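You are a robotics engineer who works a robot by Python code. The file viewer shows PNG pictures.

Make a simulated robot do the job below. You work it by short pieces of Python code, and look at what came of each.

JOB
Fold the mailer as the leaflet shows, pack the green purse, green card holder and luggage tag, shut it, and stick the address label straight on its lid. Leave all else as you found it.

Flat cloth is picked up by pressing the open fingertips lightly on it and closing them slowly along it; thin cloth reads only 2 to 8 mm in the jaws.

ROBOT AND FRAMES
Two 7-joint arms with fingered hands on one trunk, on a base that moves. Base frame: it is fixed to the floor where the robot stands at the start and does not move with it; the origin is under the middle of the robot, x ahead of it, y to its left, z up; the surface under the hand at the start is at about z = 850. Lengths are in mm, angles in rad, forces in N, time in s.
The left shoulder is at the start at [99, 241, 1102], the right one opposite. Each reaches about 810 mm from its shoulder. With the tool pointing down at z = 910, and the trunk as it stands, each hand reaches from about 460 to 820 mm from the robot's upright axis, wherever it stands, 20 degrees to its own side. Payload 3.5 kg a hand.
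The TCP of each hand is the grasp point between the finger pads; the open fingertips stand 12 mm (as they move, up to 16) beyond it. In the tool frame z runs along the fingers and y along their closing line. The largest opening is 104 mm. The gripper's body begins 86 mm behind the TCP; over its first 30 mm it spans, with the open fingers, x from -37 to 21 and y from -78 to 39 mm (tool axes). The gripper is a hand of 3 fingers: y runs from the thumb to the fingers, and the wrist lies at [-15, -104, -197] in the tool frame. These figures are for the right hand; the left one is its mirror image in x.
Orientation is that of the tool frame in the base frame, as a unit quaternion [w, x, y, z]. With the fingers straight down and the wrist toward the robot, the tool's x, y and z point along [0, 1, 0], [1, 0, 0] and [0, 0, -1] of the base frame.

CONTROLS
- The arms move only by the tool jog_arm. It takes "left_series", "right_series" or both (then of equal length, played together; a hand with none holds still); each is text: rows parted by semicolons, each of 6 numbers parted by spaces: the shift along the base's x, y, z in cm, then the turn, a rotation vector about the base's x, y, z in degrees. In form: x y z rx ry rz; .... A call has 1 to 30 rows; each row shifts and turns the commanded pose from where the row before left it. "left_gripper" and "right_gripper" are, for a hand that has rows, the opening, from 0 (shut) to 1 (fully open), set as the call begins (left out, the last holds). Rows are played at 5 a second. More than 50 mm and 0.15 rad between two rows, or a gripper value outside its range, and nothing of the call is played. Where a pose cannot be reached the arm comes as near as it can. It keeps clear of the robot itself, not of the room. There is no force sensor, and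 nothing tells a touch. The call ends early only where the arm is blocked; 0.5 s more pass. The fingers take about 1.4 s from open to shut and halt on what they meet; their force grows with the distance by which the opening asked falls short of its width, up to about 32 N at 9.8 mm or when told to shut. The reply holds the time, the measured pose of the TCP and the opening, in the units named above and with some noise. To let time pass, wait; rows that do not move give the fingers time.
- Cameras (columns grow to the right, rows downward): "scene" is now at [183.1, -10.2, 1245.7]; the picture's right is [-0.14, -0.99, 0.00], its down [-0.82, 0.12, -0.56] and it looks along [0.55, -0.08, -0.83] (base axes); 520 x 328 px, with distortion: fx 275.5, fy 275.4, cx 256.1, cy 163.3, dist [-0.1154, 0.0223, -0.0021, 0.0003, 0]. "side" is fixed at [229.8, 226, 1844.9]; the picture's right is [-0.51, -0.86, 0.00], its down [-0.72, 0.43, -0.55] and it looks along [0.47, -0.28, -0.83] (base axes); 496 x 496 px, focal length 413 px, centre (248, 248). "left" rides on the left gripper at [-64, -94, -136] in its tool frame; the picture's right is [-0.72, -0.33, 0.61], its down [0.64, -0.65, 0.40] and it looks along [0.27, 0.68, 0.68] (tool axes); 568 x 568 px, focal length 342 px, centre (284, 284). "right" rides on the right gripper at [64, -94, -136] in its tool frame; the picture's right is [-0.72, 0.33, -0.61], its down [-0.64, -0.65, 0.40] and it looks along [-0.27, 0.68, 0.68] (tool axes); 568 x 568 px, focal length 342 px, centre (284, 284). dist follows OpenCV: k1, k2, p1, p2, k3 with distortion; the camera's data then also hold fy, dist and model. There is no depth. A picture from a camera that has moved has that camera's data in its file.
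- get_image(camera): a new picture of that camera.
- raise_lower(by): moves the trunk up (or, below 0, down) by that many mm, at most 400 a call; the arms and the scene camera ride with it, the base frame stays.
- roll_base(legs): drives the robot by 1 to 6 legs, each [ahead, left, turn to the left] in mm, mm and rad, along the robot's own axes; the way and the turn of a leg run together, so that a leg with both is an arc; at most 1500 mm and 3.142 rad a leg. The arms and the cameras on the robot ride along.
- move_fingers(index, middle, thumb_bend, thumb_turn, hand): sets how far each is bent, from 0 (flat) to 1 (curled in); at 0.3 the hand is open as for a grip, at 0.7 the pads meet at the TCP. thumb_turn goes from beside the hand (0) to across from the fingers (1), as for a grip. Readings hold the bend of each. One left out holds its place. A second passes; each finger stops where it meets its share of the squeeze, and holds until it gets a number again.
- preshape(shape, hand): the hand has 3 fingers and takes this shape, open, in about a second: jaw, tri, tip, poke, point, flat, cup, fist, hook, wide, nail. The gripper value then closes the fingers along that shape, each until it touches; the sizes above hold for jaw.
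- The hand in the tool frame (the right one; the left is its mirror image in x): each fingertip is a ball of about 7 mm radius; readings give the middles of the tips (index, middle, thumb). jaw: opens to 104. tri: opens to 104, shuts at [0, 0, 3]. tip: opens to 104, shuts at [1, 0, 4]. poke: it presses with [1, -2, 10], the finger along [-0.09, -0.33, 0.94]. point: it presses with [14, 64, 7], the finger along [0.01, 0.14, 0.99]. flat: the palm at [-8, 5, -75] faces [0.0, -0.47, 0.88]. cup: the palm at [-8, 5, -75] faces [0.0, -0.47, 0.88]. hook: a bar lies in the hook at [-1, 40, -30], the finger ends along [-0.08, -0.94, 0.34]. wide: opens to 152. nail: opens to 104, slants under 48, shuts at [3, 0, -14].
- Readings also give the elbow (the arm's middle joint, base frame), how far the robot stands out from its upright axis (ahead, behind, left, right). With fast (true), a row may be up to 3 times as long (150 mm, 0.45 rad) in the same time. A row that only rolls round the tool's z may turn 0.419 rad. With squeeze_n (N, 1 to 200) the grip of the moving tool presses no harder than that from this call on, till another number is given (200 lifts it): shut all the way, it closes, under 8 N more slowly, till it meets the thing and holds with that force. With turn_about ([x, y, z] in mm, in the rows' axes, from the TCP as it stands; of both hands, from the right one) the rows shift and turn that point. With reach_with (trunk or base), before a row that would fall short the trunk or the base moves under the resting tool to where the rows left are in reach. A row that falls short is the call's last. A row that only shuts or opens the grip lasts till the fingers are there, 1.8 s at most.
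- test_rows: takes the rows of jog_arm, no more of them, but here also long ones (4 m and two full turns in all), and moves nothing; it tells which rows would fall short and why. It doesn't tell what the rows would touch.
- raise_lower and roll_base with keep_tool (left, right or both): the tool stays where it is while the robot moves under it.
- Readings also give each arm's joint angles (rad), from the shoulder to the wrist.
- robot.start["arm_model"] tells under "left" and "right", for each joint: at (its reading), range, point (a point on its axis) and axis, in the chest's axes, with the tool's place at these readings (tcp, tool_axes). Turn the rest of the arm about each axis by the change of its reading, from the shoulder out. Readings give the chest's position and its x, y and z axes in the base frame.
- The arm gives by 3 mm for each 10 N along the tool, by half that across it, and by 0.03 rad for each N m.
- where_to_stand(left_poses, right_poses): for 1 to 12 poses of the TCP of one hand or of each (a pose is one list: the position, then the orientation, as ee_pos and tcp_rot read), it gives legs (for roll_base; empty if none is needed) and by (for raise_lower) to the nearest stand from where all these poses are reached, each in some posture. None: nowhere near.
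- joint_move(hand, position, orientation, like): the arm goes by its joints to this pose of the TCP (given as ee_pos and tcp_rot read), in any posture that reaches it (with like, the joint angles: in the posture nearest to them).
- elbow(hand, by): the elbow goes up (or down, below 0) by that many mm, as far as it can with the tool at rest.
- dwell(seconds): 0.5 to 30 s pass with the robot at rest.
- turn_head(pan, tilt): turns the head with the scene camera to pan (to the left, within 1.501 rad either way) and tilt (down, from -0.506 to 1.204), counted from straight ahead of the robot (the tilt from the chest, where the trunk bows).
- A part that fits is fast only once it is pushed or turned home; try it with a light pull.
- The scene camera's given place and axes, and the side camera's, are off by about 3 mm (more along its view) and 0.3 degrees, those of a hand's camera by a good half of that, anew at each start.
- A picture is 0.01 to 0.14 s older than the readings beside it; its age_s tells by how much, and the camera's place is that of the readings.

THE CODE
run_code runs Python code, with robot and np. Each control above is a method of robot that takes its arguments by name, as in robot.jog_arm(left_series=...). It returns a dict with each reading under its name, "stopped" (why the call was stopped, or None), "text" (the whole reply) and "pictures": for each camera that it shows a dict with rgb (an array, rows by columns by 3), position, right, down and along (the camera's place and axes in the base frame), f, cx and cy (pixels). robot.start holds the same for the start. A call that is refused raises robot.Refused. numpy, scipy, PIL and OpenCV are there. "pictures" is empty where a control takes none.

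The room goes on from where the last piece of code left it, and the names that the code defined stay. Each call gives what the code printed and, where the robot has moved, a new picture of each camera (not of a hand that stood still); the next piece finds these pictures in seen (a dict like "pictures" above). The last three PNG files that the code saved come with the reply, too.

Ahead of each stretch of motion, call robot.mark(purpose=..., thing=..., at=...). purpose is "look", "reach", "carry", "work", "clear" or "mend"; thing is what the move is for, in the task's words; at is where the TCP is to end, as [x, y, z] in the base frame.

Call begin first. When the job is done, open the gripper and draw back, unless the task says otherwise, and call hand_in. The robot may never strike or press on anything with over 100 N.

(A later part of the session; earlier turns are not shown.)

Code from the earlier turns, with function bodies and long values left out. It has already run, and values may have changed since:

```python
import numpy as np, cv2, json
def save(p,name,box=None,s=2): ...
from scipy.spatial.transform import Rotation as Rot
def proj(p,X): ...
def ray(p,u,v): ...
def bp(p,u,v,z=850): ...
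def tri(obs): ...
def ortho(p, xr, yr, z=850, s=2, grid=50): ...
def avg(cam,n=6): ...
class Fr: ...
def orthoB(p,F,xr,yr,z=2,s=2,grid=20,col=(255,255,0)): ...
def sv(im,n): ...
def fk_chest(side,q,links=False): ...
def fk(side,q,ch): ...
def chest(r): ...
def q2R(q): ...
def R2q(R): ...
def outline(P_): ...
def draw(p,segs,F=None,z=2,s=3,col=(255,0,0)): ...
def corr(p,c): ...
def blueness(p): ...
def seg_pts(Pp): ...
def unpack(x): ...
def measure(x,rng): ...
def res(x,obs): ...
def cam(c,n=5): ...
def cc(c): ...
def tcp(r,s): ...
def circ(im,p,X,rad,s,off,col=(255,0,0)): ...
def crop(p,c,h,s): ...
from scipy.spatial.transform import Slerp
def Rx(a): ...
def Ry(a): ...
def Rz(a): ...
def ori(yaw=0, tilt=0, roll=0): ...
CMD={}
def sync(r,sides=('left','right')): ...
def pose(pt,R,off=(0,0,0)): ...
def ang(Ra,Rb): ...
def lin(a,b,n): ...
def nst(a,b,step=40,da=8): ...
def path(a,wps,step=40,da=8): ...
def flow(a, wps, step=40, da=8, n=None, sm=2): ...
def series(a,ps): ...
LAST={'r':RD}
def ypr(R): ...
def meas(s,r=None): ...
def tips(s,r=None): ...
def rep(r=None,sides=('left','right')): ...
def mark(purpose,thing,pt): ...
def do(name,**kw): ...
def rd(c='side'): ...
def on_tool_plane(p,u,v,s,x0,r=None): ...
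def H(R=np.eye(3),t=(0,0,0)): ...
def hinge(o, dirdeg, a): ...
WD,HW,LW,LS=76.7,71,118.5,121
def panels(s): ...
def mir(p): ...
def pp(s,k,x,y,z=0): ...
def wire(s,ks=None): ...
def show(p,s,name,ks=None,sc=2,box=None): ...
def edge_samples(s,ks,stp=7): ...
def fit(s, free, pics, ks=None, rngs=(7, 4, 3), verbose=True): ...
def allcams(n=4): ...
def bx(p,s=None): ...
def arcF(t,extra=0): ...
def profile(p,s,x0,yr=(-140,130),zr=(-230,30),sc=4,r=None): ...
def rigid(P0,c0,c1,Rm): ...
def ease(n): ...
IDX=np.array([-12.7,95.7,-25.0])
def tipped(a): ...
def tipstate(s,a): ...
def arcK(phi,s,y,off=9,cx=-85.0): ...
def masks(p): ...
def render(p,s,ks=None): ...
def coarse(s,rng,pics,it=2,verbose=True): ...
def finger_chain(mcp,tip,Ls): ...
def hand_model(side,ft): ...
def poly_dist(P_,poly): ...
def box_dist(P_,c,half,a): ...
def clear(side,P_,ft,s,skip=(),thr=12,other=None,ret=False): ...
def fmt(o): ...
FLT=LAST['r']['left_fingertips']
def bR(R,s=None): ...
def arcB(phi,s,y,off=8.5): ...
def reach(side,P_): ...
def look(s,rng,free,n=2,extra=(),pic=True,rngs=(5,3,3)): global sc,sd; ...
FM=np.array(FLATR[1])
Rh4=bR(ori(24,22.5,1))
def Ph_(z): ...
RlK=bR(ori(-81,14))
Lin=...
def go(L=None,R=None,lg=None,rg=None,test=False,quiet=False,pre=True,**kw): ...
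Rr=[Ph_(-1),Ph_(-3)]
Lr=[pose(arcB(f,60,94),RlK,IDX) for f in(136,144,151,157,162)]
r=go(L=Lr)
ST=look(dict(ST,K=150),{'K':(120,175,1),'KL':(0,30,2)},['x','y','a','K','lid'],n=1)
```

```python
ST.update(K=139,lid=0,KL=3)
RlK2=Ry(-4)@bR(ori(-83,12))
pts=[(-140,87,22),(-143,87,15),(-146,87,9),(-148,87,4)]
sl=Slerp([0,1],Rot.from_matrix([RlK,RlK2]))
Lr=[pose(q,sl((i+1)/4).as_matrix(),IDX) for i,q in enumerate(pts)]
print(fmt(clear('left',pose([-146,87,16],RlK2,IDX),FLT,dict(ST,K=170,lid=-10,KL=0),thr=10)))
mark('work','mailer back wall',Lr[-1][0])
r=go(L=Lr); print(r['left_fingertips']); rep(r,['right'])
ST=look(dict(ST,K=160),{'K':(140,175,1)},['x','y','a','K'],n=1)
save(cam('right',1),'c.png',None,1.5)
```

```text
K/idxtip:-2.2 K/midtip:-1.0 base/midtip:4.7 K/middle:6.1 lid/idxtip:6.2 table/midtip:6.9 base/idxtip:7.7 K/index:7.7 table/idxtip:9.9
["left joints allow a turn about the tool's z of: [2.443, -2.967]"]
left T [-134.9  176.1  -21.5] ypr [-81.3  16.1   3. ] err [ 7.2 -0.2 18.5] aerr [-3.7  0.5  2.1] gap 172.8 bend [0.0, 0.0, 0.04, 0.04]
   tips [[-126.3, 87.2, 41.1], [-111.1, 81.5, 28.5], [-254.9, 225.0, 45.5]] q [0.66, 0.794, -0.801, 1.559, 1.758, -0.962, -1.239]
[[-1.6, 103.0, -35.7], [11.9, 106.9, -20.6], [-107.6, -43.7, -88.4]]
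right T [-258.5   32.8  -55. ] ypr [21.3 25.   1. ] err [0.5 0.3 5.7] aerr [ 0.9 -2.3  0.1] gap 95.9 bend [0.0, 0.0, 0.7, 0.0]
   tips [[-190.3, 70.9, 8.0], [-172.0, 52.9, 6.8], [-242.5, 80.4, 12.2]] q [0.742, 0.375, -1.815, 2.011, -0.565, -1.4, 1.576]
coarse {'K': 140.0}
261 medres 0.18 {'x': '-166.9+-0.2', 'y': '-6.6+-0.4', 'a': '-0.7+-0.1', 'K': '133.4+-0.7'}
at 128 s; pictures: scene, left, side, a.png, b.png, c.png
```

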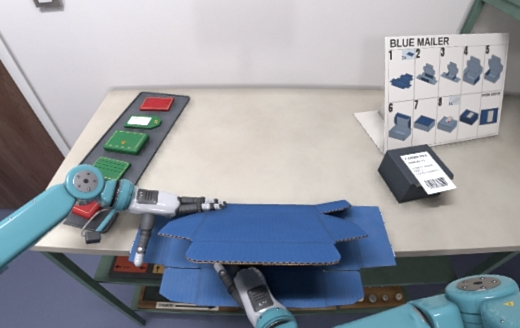

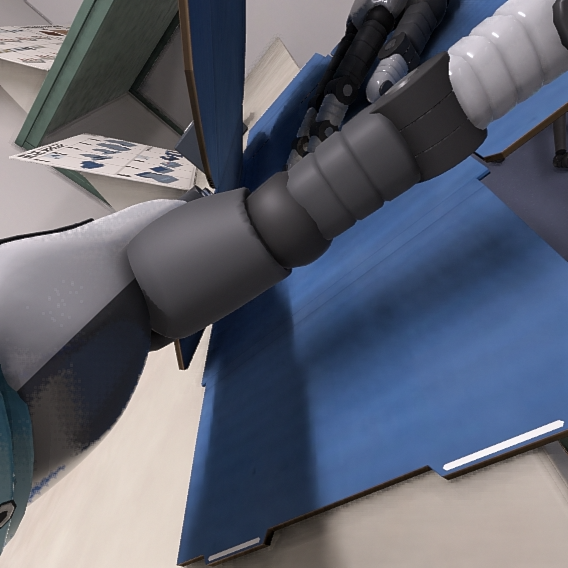

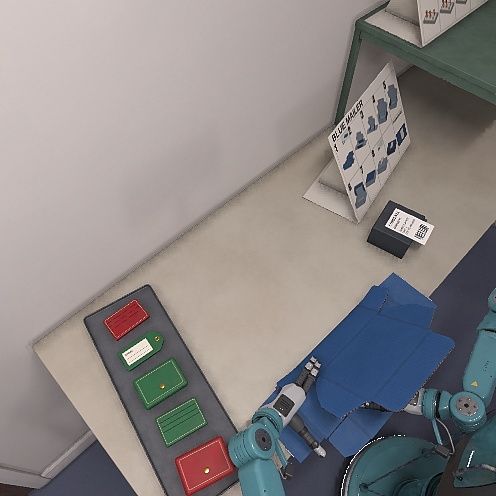

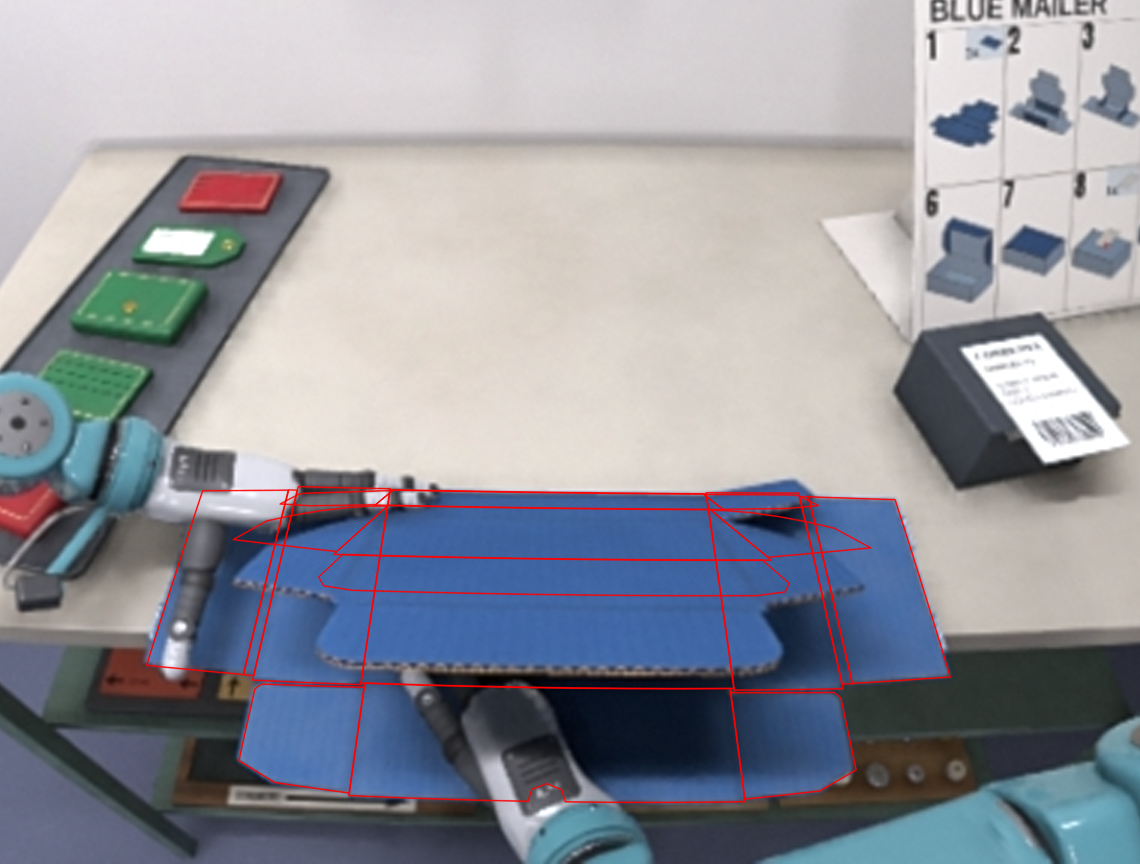

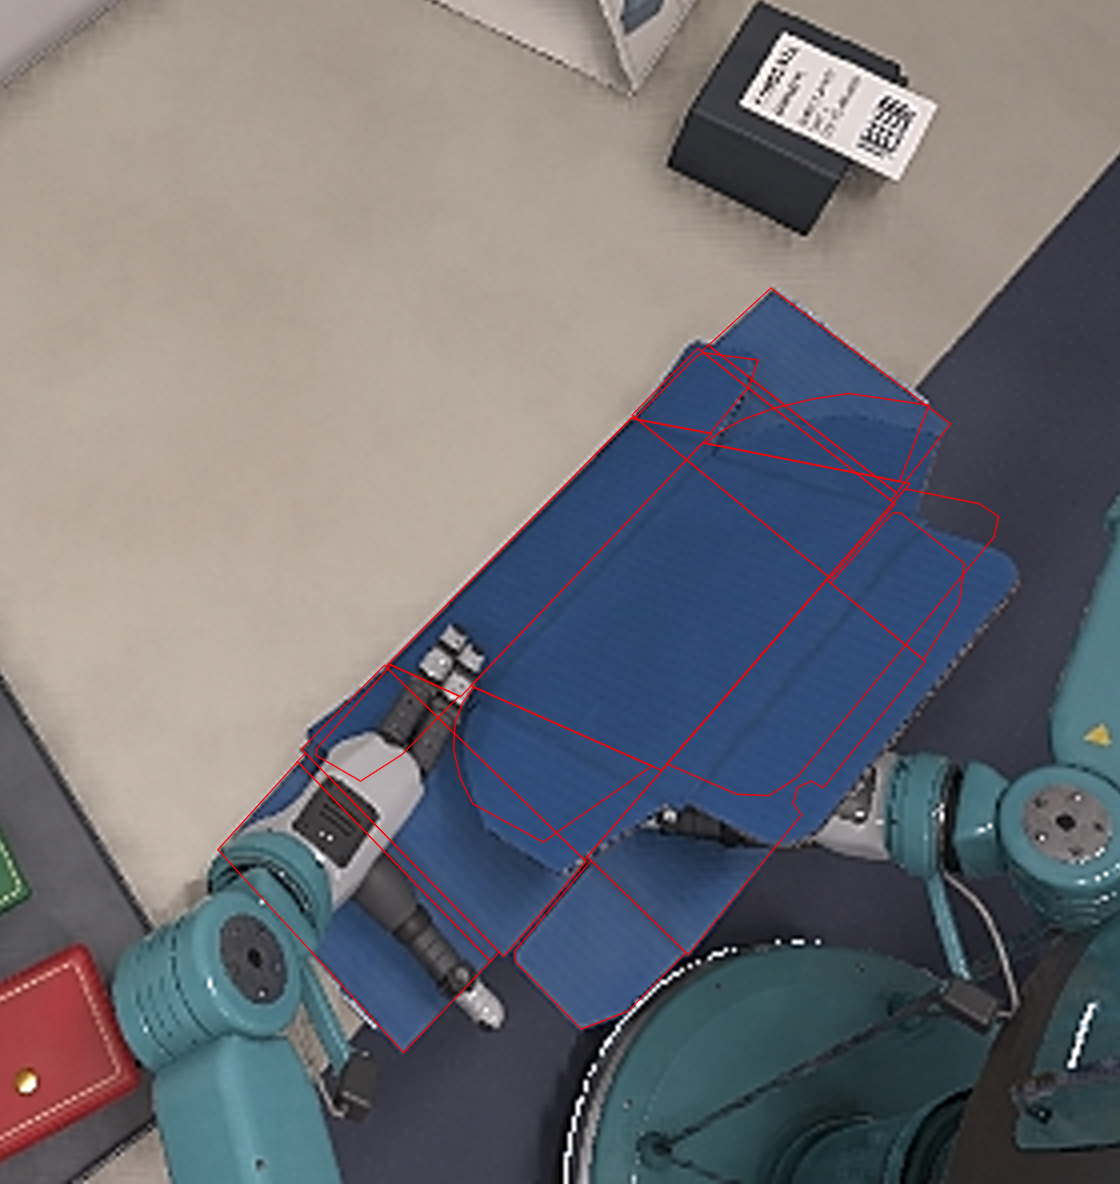

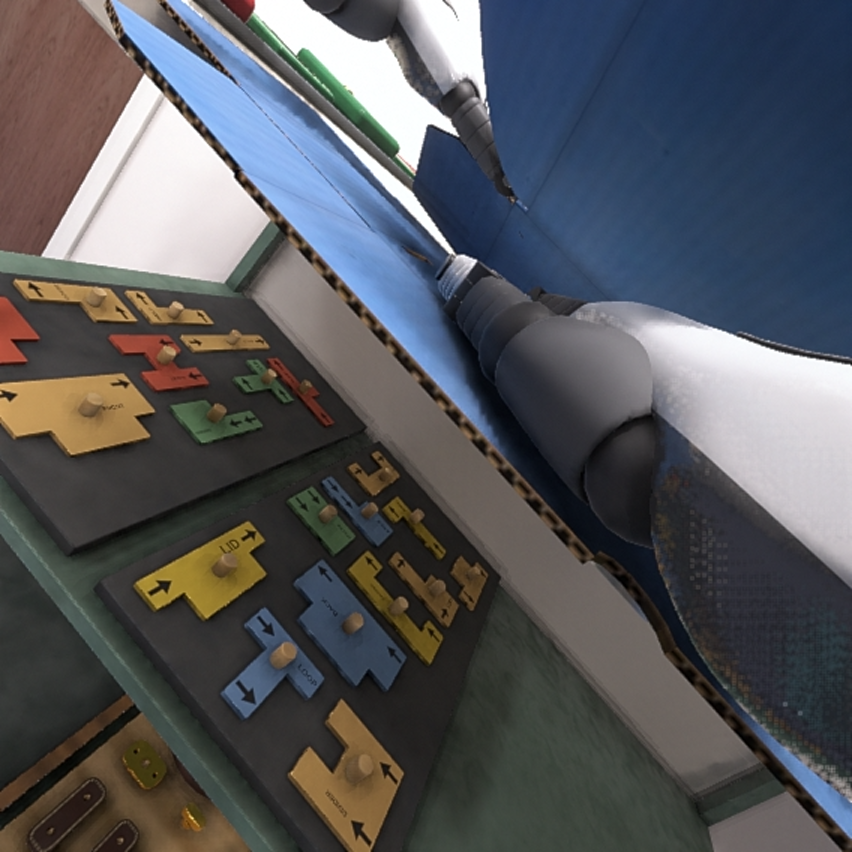

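```python
Lr=[pose(q,sl(t).as_matrix(),IDX) for q,t in(((-142,87,16),0.6),((-134,87,30),0.2))]+[pose(arcB(f,s,y,10),RlK,IDX) for f,s,y in((143,59,94),(130,59,94),(117,59,94),(104,59,94),(91,59,94),(78,58,96),(66,56,100),(55,54,108),(46,52,122),(42,52,145),(42,52,175),(45,54,205))]
print(reach('left',Lr))
mark('clear','mailer back wall',Lr[-1][0])
r=go(L=Lr); rep(r,['right'])
ST=look(dict(ST,K=70),{'K':(40,100,1),'KL':(-20,30,2),'KR':(-20,30,2)},['x','y','a','K','lid','KL','KR'],n=2)
```

```text
every row is in reach
["left joints allow a turn about the tool's z of: [0.0, -3.84]"]
left T [-39.7 285.5 -13.1] ypr [-83.7  14.    0.2] err [-0.5  0.8  2. ] aerr [-0.  -0.2  0.2] gap 165.8 bend [0.0, 0.0, 0.04, 0.04]
   tips [[-42.0, 197.3, 34.6], [-18.0, 188.8, 31.4], [-153.9, 337.0, 61.7]] q [1.051, 0.564, -0.757, 0.639, 1.827, -1.431, -1.703]
right T [-258.8   34.5  -54.5] ypr [21.2 24.7  1. ] err [0.2 2.  6.2] aerr [ 0.8 -2.   0. ] gap 95.9 bend [0.0, 0.0, 0.7, 0.0]
   tips [[-191.1, 72.2, 8.7], [-172.8, 54.7, 8.4], [-242.4, 82.3, 12.5]] q [0.745, 0.375, -1.812, 2.011, -0.557, -1.398, 1.574]
coarse {'K': 68.0, 'KL': 0.0, 'KR': 0.0}
365 medres 0.31 {'x': '-167.8+-0.4', 'y': '-5.6+-0.2', 'a': '-0.7+-0.1', 'K': '66.9+-0.6', 'lid': '0.9+-0.7', 'KL': '-1.8+-0.9', 'KR': '-1.4+-0.8'}
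at 131 s; pictures: scene, left, side, a.png, b.png
```

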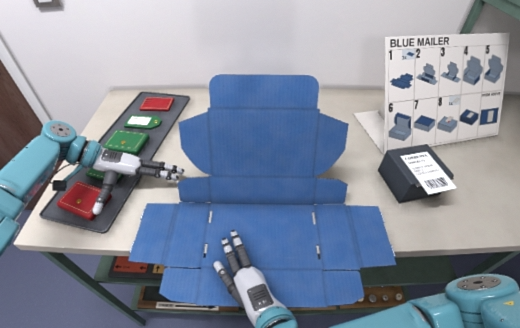

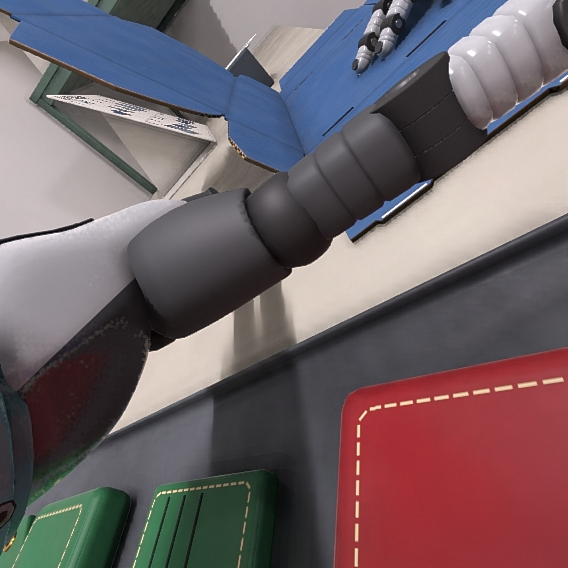

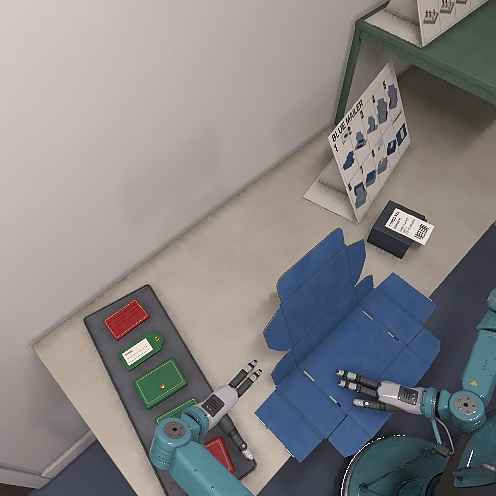

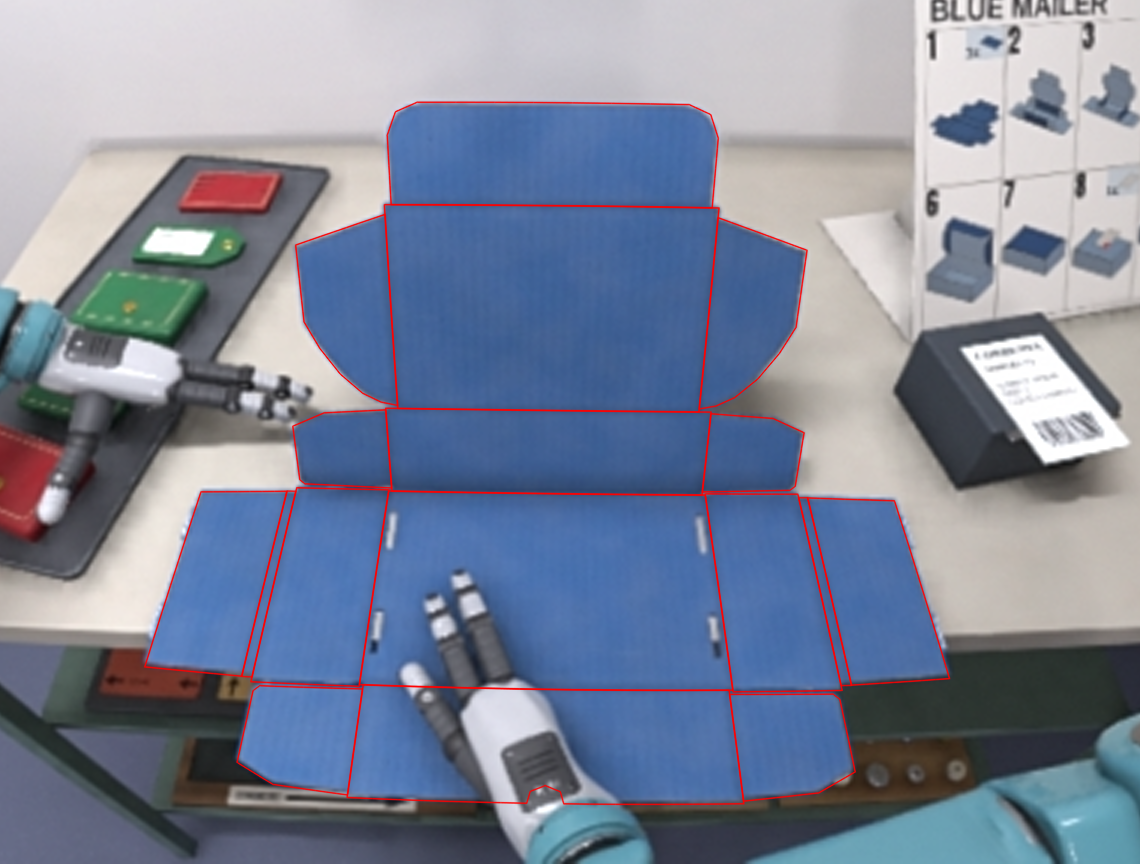

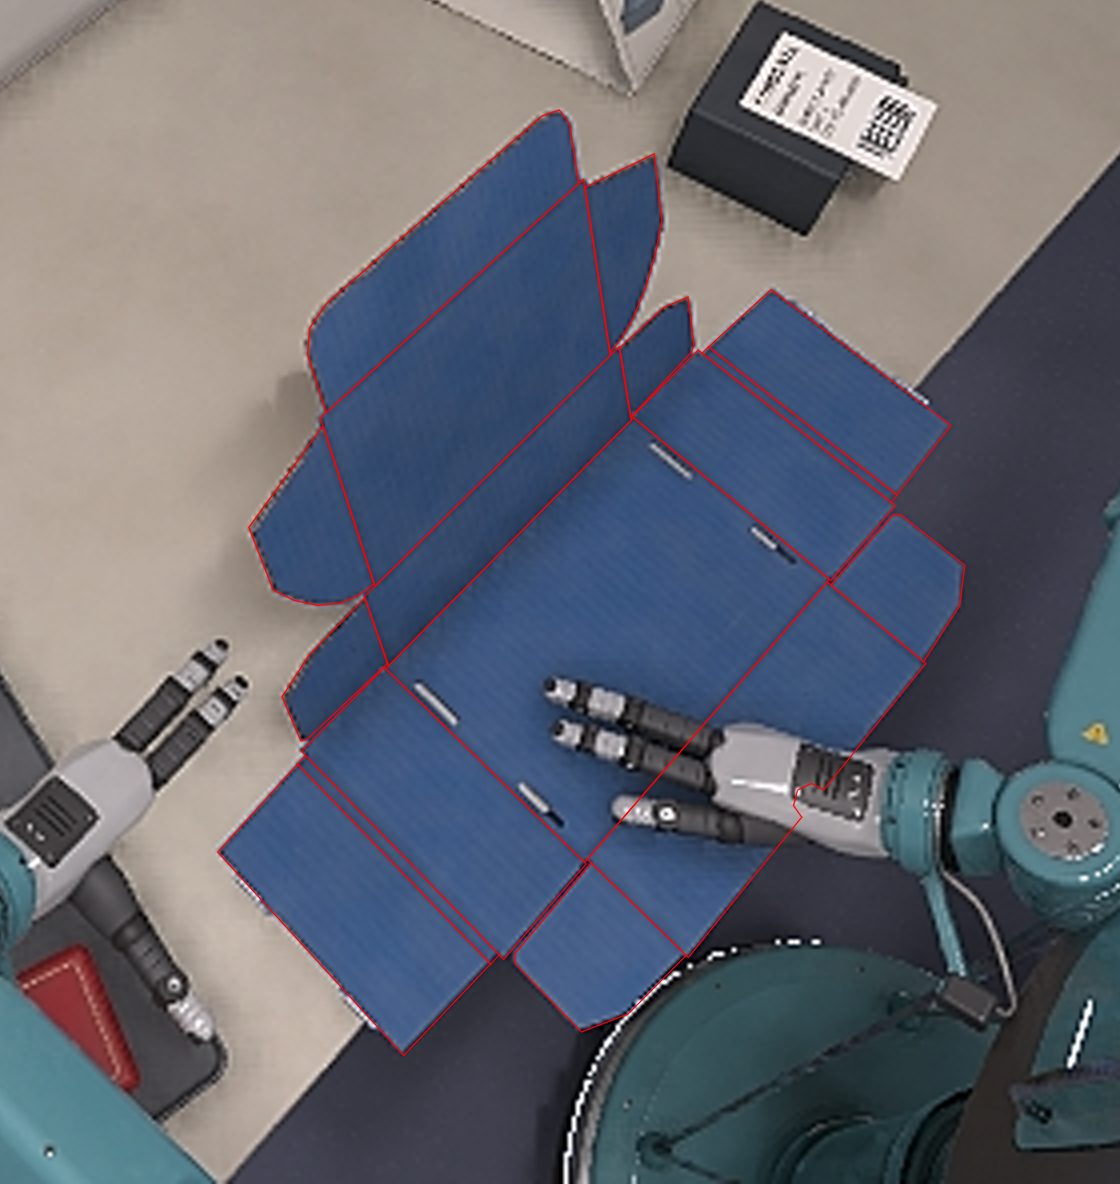

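```python
ST.update(KL=-1.5,KR=-1.5,lid=1)
FLT=[[-12.7,95.7,-25.0],[10.9,105.9,-18.9],[-107.6,-43.7,-88.4]]; MID=np.array(FLT[1])
FLATR=[[12.6,96.2,-25.0],[-11.1,106.9,-19.5],[40.5,56.8,-47.3]]; FM=np.array(FLATR[1]); FI=np.array(FLATR[0])
Rs=Ry(-8)@bR(ori(88,7))
def Hs(z): return pose(bx([34,42,z]),Rs,FM)
print(Hs(8.5)[0]+Rs@FI,Hs(8.5)[0]+Rs@np.array(FLATR[2]))
for F_ in(0,90,120,141): print(F_,fmt(clear('right',Hs(8.5),FLATR,dict(ST,F=F_),thr=12)))
def arcFw(phi,s,y,off=8.5):
    a=np.radians(phi); return bx([-WD-s*np.cos(a)-off*np.sin(a),y,1.2+s*np.sin(a)-off*np.cos(a)])
def RF_(phi): return bR(ori(-78,np.interp(phi,[0,50,100,141],[42,36,24,18])))
for f in(0,20,45,70,90,115,141):
    Pk=pose(arcFw(f,59,80),RF_(f),MID); print(f,fmt(clear('left',Pk,FLT,dict(ST,F=f),thr=6,other=(Hs(8.5),FLATR))))
```

```text
[-157.9   25.9    9.2] [-189.8  -14.6   22.3]
0 base/midtip:-0.7 base/idxtip:0.0 table/midtip:1.5 table/idxtip:2.2 base/middle:8.2 base/index:10.1 table/middle:10.4
90 base/midtip:-0.7 base/idxtip:0.0 table/midtip:1.5 table/idxtip:2.2 base/middle:8.2 FR/cam:9.1 base/index:10.1 table/middle:10.4
120 base/midtip:-0.7 base/idxtip:0.0 table/midtip:1.5 table/idxtip:2.2 base/middle:8.2 base/index:10.1 table/middle:10.4
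141 F/thumb:-8.9 F/thtip:-3.3 base/midtip:-0.7 base/idxtip:0.0 table/midtip:1.5 table/idxtip:2.2 base/middle:8.2 base/index:10.1 table/middle:10.4
0 F/midtip:0.5 F/middle:0.9 FL/middle:1.1
20 F/midtip:0.5 F/middle:1.4 FL/middle:2.2
45 F/midtip:0.5 F/middle:2.1 FL/middle:3.6
70 F/midtip:0.5 F/middle:2.6 FL/middle:4.9
90 F/midtip:0.5 F/middle:3.7
115 F/midtip:0.5 F/middle:5.6
141 F/midtip:0.5
at 131 s; pictures: none, as the robot has not moved
```

```python
Rs=Ry(-7)@bR(ori(98,4))
def Hs(z): return pose(bx([38,42,z]),Rs,FM)
print(Hs(8.5)[0]+Rs@FI, fmt(clear('right',Hs(8.5),FLATR,dict(ST,F=141),thr=14)))
Rr=flow(CMD['right'],[pose(bx([-6,58,30]),Rh4,FM),pose(bx([15,50,40]),bR(ori(55,10)),FM),Hs(26)],step=30,da=8,sm=1)+[Hs(z) for z in(16,9,4,0.5,-2)]
Lr=flow(CMD['left'],[pose(bx([95,225,60]),bR(ori(-80,16)),MID),pose(bx([-80,225,55]),bR(ori(-78,30)),MID),pose(bx([-136,212,20]),RF_(0),MID),pose(bx([-138,208,-16]),RF_(0),MID),pose(bx([-137,170,-18]),RF_(0),MID),pose(bx([-136,80,-16]),RF_(0),MID)],step=32,sm=1)
for q in Rr:
    o=clear('right',q,FLATR,ST,thr=3); 
    if o: print('R',q[0],fmt(o))
for q in Lr:
    o=clear('left',q,FLT,ST,thr=5); 
    if o: print('L',q[0],fmt(o))
print(len(Rr),len(Lr)); go(L=Lr,R=Rr,test=True)
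```

```text
[-151.8   22.    10.5] base/midtip:-0.7 base/idxtip:1.3 table/midtip:1.5 F/thumb:2.5 F/thtip:3.5 table/idxtip:3.5 base/middle:9.3 table/middle:11.5 base/index:12.2
R [-123.7  -69.9  -17.4] base/midtip:-0.2 base/idxtip:1.8 table/midtip:2.0
R [-123.7  -69.9  -22.4] base/midtip:-5.2 base/idxtip:-3.2 table/midtip:-3.0 table/idxtip:-1.0
R [-123.7  -69.9  -25.9] base/midtip:-7.3 base/idxtip:-6.7 table/midtip:-6.5 table/idxtip:-4.5 base/middle:1.3
R [-123.7  -69.9  -28.4] table/midtip:-9.0 table/idxtip:-7.0 base/idxtip:-6.8 base/midtip:-6.2 base/middle:-1.2 table/middle:1.0 base/index:1.7
16 16
every row is in reach
left fingertips at the last pose, as now bent (base frame): [[213.0, -122.0, 833.0], [239.0, -123.0, 835.0], [66.0, -31.0, 787.0]]
right fingertips at the last pose, as now bent (base frame): [[401.0, -140.0, 849.0], [419.0, -122.0, 848.0], [387.0, -188.0, 866.0]]
at 131 s; pictures: scene, side
```

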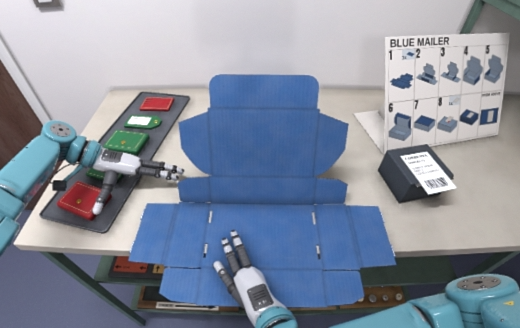

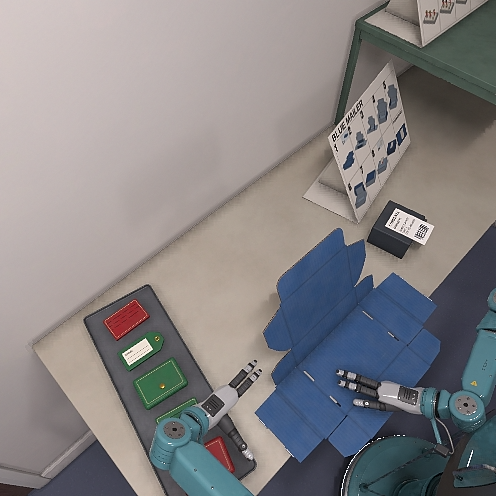

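```python
c=CMD['right']; up=[(c[0]+[0,0,9],c[1]),(c[0]+[0,0,22],c[1])]
Rr=up+flow(up[-1],[pose(bx([15,50,38]),bR(ori(55,12)),FM),Hs(26)],step=30,da=8,sm=1)+[Hs(z) for z in(16,9,4,0.5,-2)]
mark('reach','mailer front wall',Lr[-1][0])
r=go(L=Lr,R=Rr); print(r['right_fingertips'])
ST=look(ST,None,['x','y','a','K'],n=1)
rc=cam('right',3); save(rc,'c.png',None,1.5)
```

```text
["left joints allow a turn about the tool's z of: [4.189, -2.094]", "right joints allow a turn about the tool's z of: [3.491, -4.712]"]
left T [-324.3  139.4  -97.6] ypr [-78.6  42.1   0.1] err [2.2 0.7 3.3] aerr [-0.  -0.1  0.1] gap 165.8 bend [0.0, 0.0, 0.04, 0.04]
   tips [[-325.4, 83.4, -14.5], [-300.9, 77.4, -11.8], [-448.0, 208.0, -61.4]] q [-0.124, 0.737, -0.49, 1.632, 2.271, -0.908, -2.053]
right T [-121.6  -70.3  -25.3] ypr [97.1  4.5 -7.1] err [ 2.  -0.4  3.1] aerr [ 1.4 -0.  -0.1] gap 0.2 bend [0.0, 0.0, 0.7, 0.0]
   tips [[-149.9, 23.2, 8.5], [-127.7, 35.7, 8.0], [-173.7, -22.9, 20.3]] q [1.777, 0.379, -2.463, 1.484, 0.007, 0.391, 1.157]
[[12.2, 98.8, -27.9], [-11.2, 108.1, -23.7], [39.8, 57.3, -46.6]]
332 medres 0.27 {'x': '-168.3+-0.3', 'y': '-5.1+-0.2', 'a': '-0.8+-0.1', 'K': '65.8+-0.1'}
at 135 s; pictures: scene, right, left, side, a.png, b.png, c.png
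```

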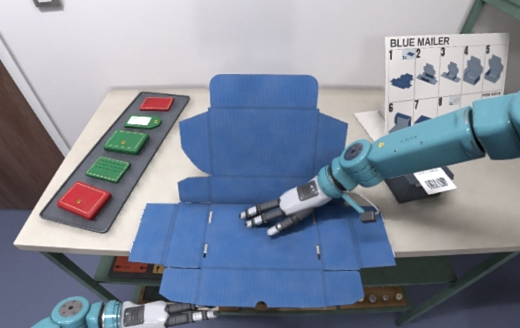

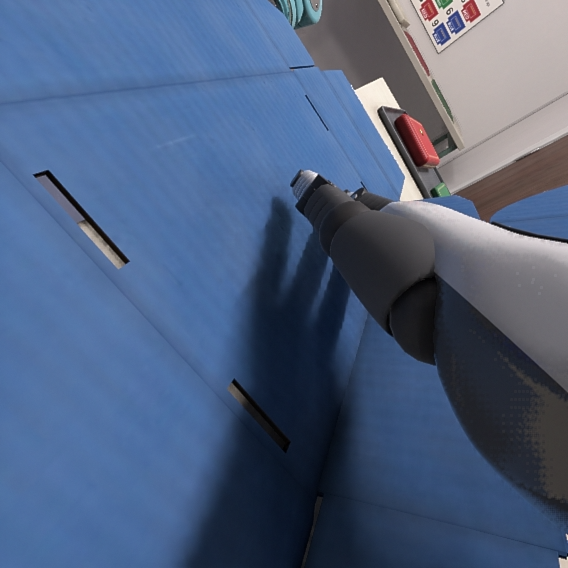

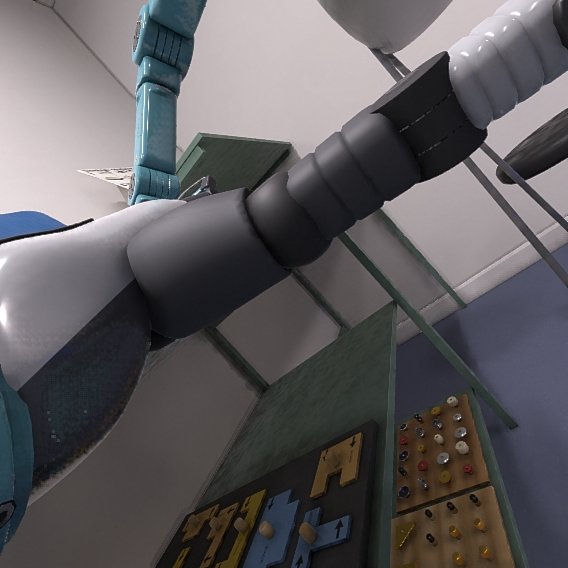

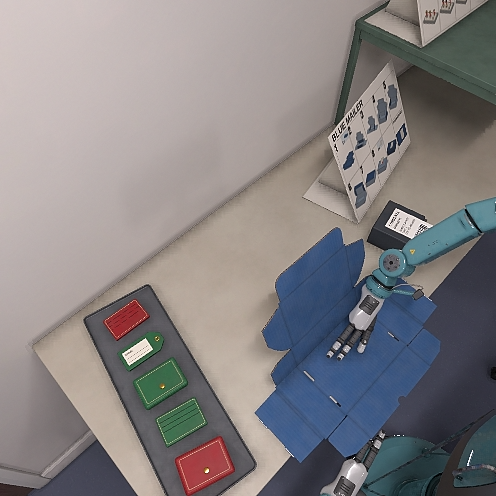

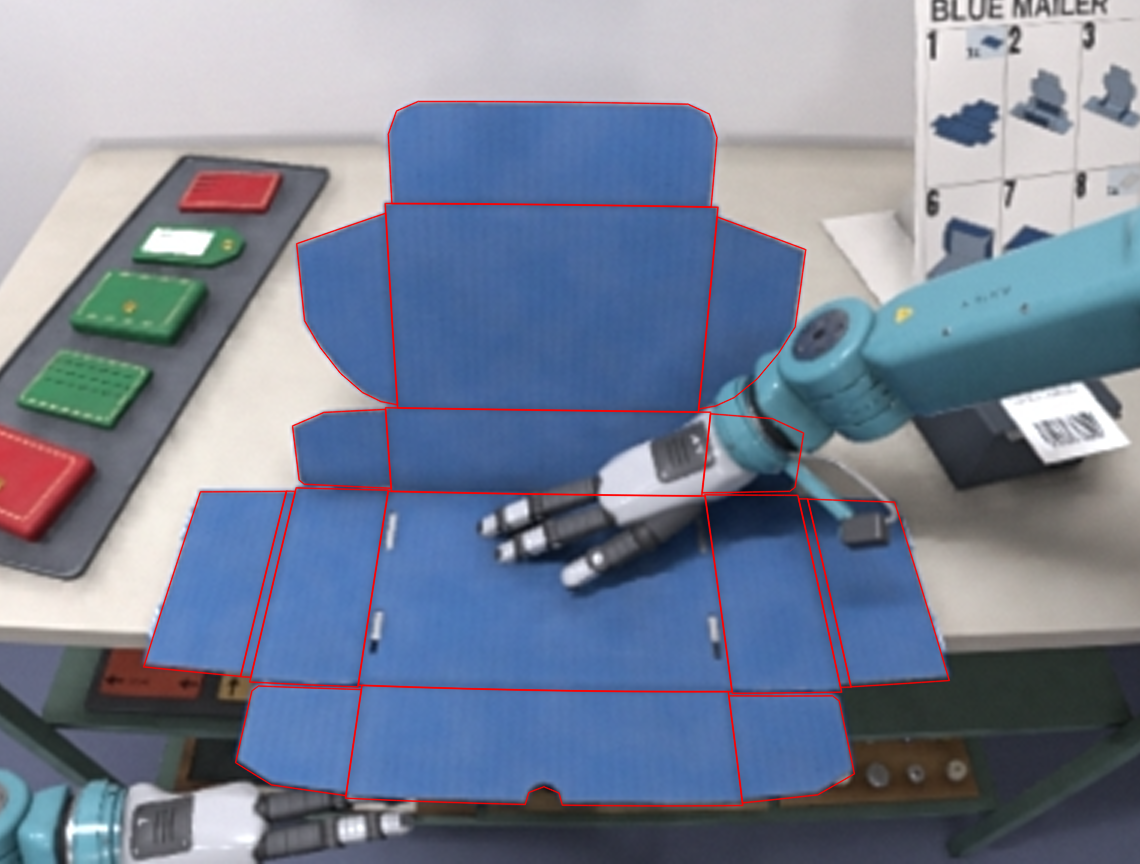

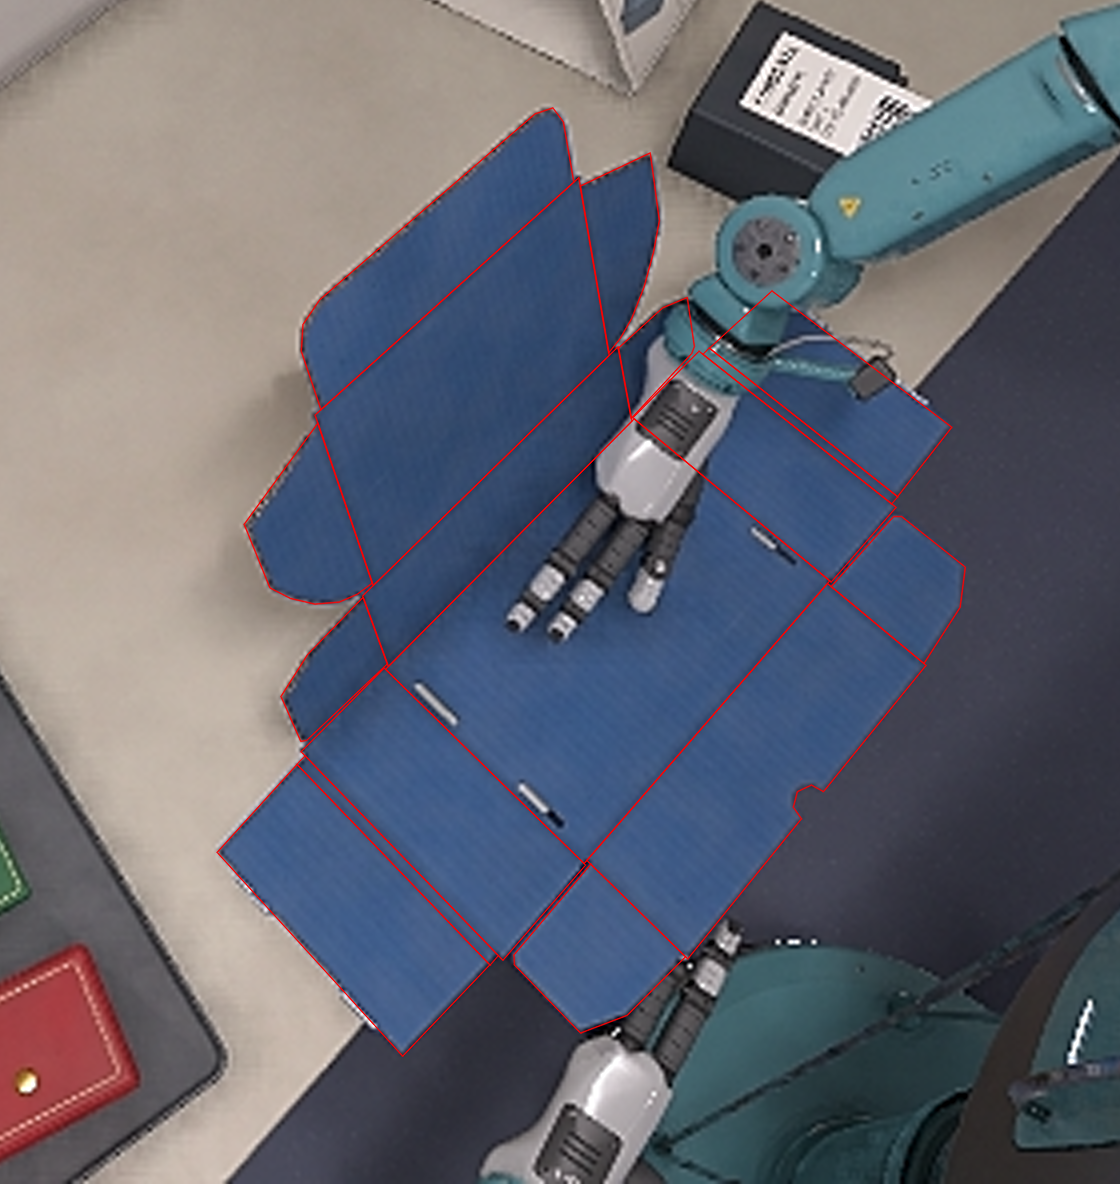

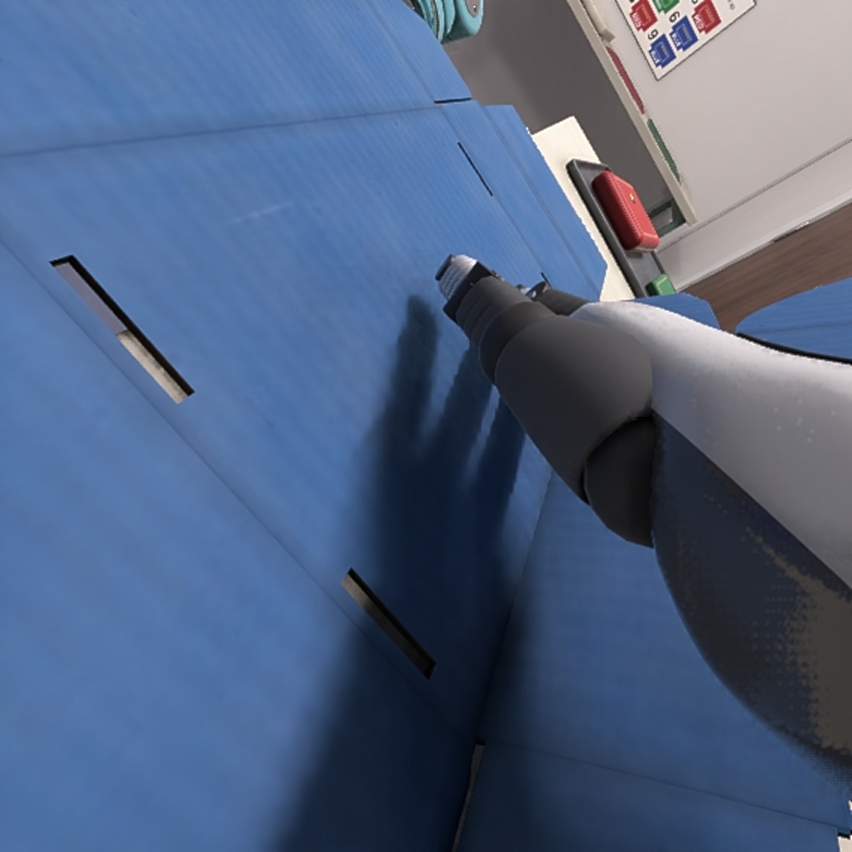

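```python
CMD['left']=(CMD['left'][0]+[2,0.5,3],CMD['left'][1])
Lr=[pose(arcFw(f,59,80),RF_(min(f,141)),MID) for f in(-2,4,12,23,35,47,59,71,83,95,107,118,129,139,148)]
Rr=[Hs(-4),Hs(-6)]
mark('work','mailer front wall',Lr[-1][0])
r=go(L=Lr,R=Rr); print(r['left_fingertips'])
ST=look(dict(ST,F=125),{'F':(80,150,1),'x':(-175,-150,1),'a':(-6,6,0.5)},['x','y','a','K','F'],n=1)
```

```text
["left joints allow a turn about the tool's z of: [3.84, -0.349]", "right joints allow a turn about the tool's z of: [3.491, -4.712]"]
left T [-231.6  166.   -12. ] ypr [-79.8  18.5   0.1] err [-4.3 -0.3 -1. ] aerr [-0.5 -0.2 -1. ] gap 165.8 bend [0.0, 0.0, 0.04, 0.04]
   tips [[-228.6, 81.8, 42.3], [-211.2, 74.3, 40.1], [-350.0, 215.3, 57.8]] q [0.379, 1.002, -0.731, 1.951, 1.73, -0.78, -1.091]
right T [-120.6  -67.4  -23.3] ypr [96.   6.  -7.2] err [3.4 2.  9.1] aerr [ 2.9  0.1 -1. ] gap 0.2 bend [0.01, 0.01, 0.32, 0.0]
   tips [[-146.0, 22.4, 7.8], [-125.2, 35.2, 7.7], [-173.2, -21.2, 23.5]] q [1.759, 0.396, -2.438, 1.477, 0.014, 0.393, 1.147]
[[-11.9, 96.3, -25.1], [3.9, 105.6, -19.6], [-107.6, -43.7, -88.4]]
coarse {'F': 87.0, 'x': -162.0, 'a': -2.5}
314 medres 0.25 {'x': '-164.5+-0.3', 'y': '-6.0+-0.2', 'a': '-2.1+-0.1', 'K': '60.4+-0.1', 'F': '85.0+-7.7'}
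at 139 s; pictures: scene, left, side, a.png, b.png
```

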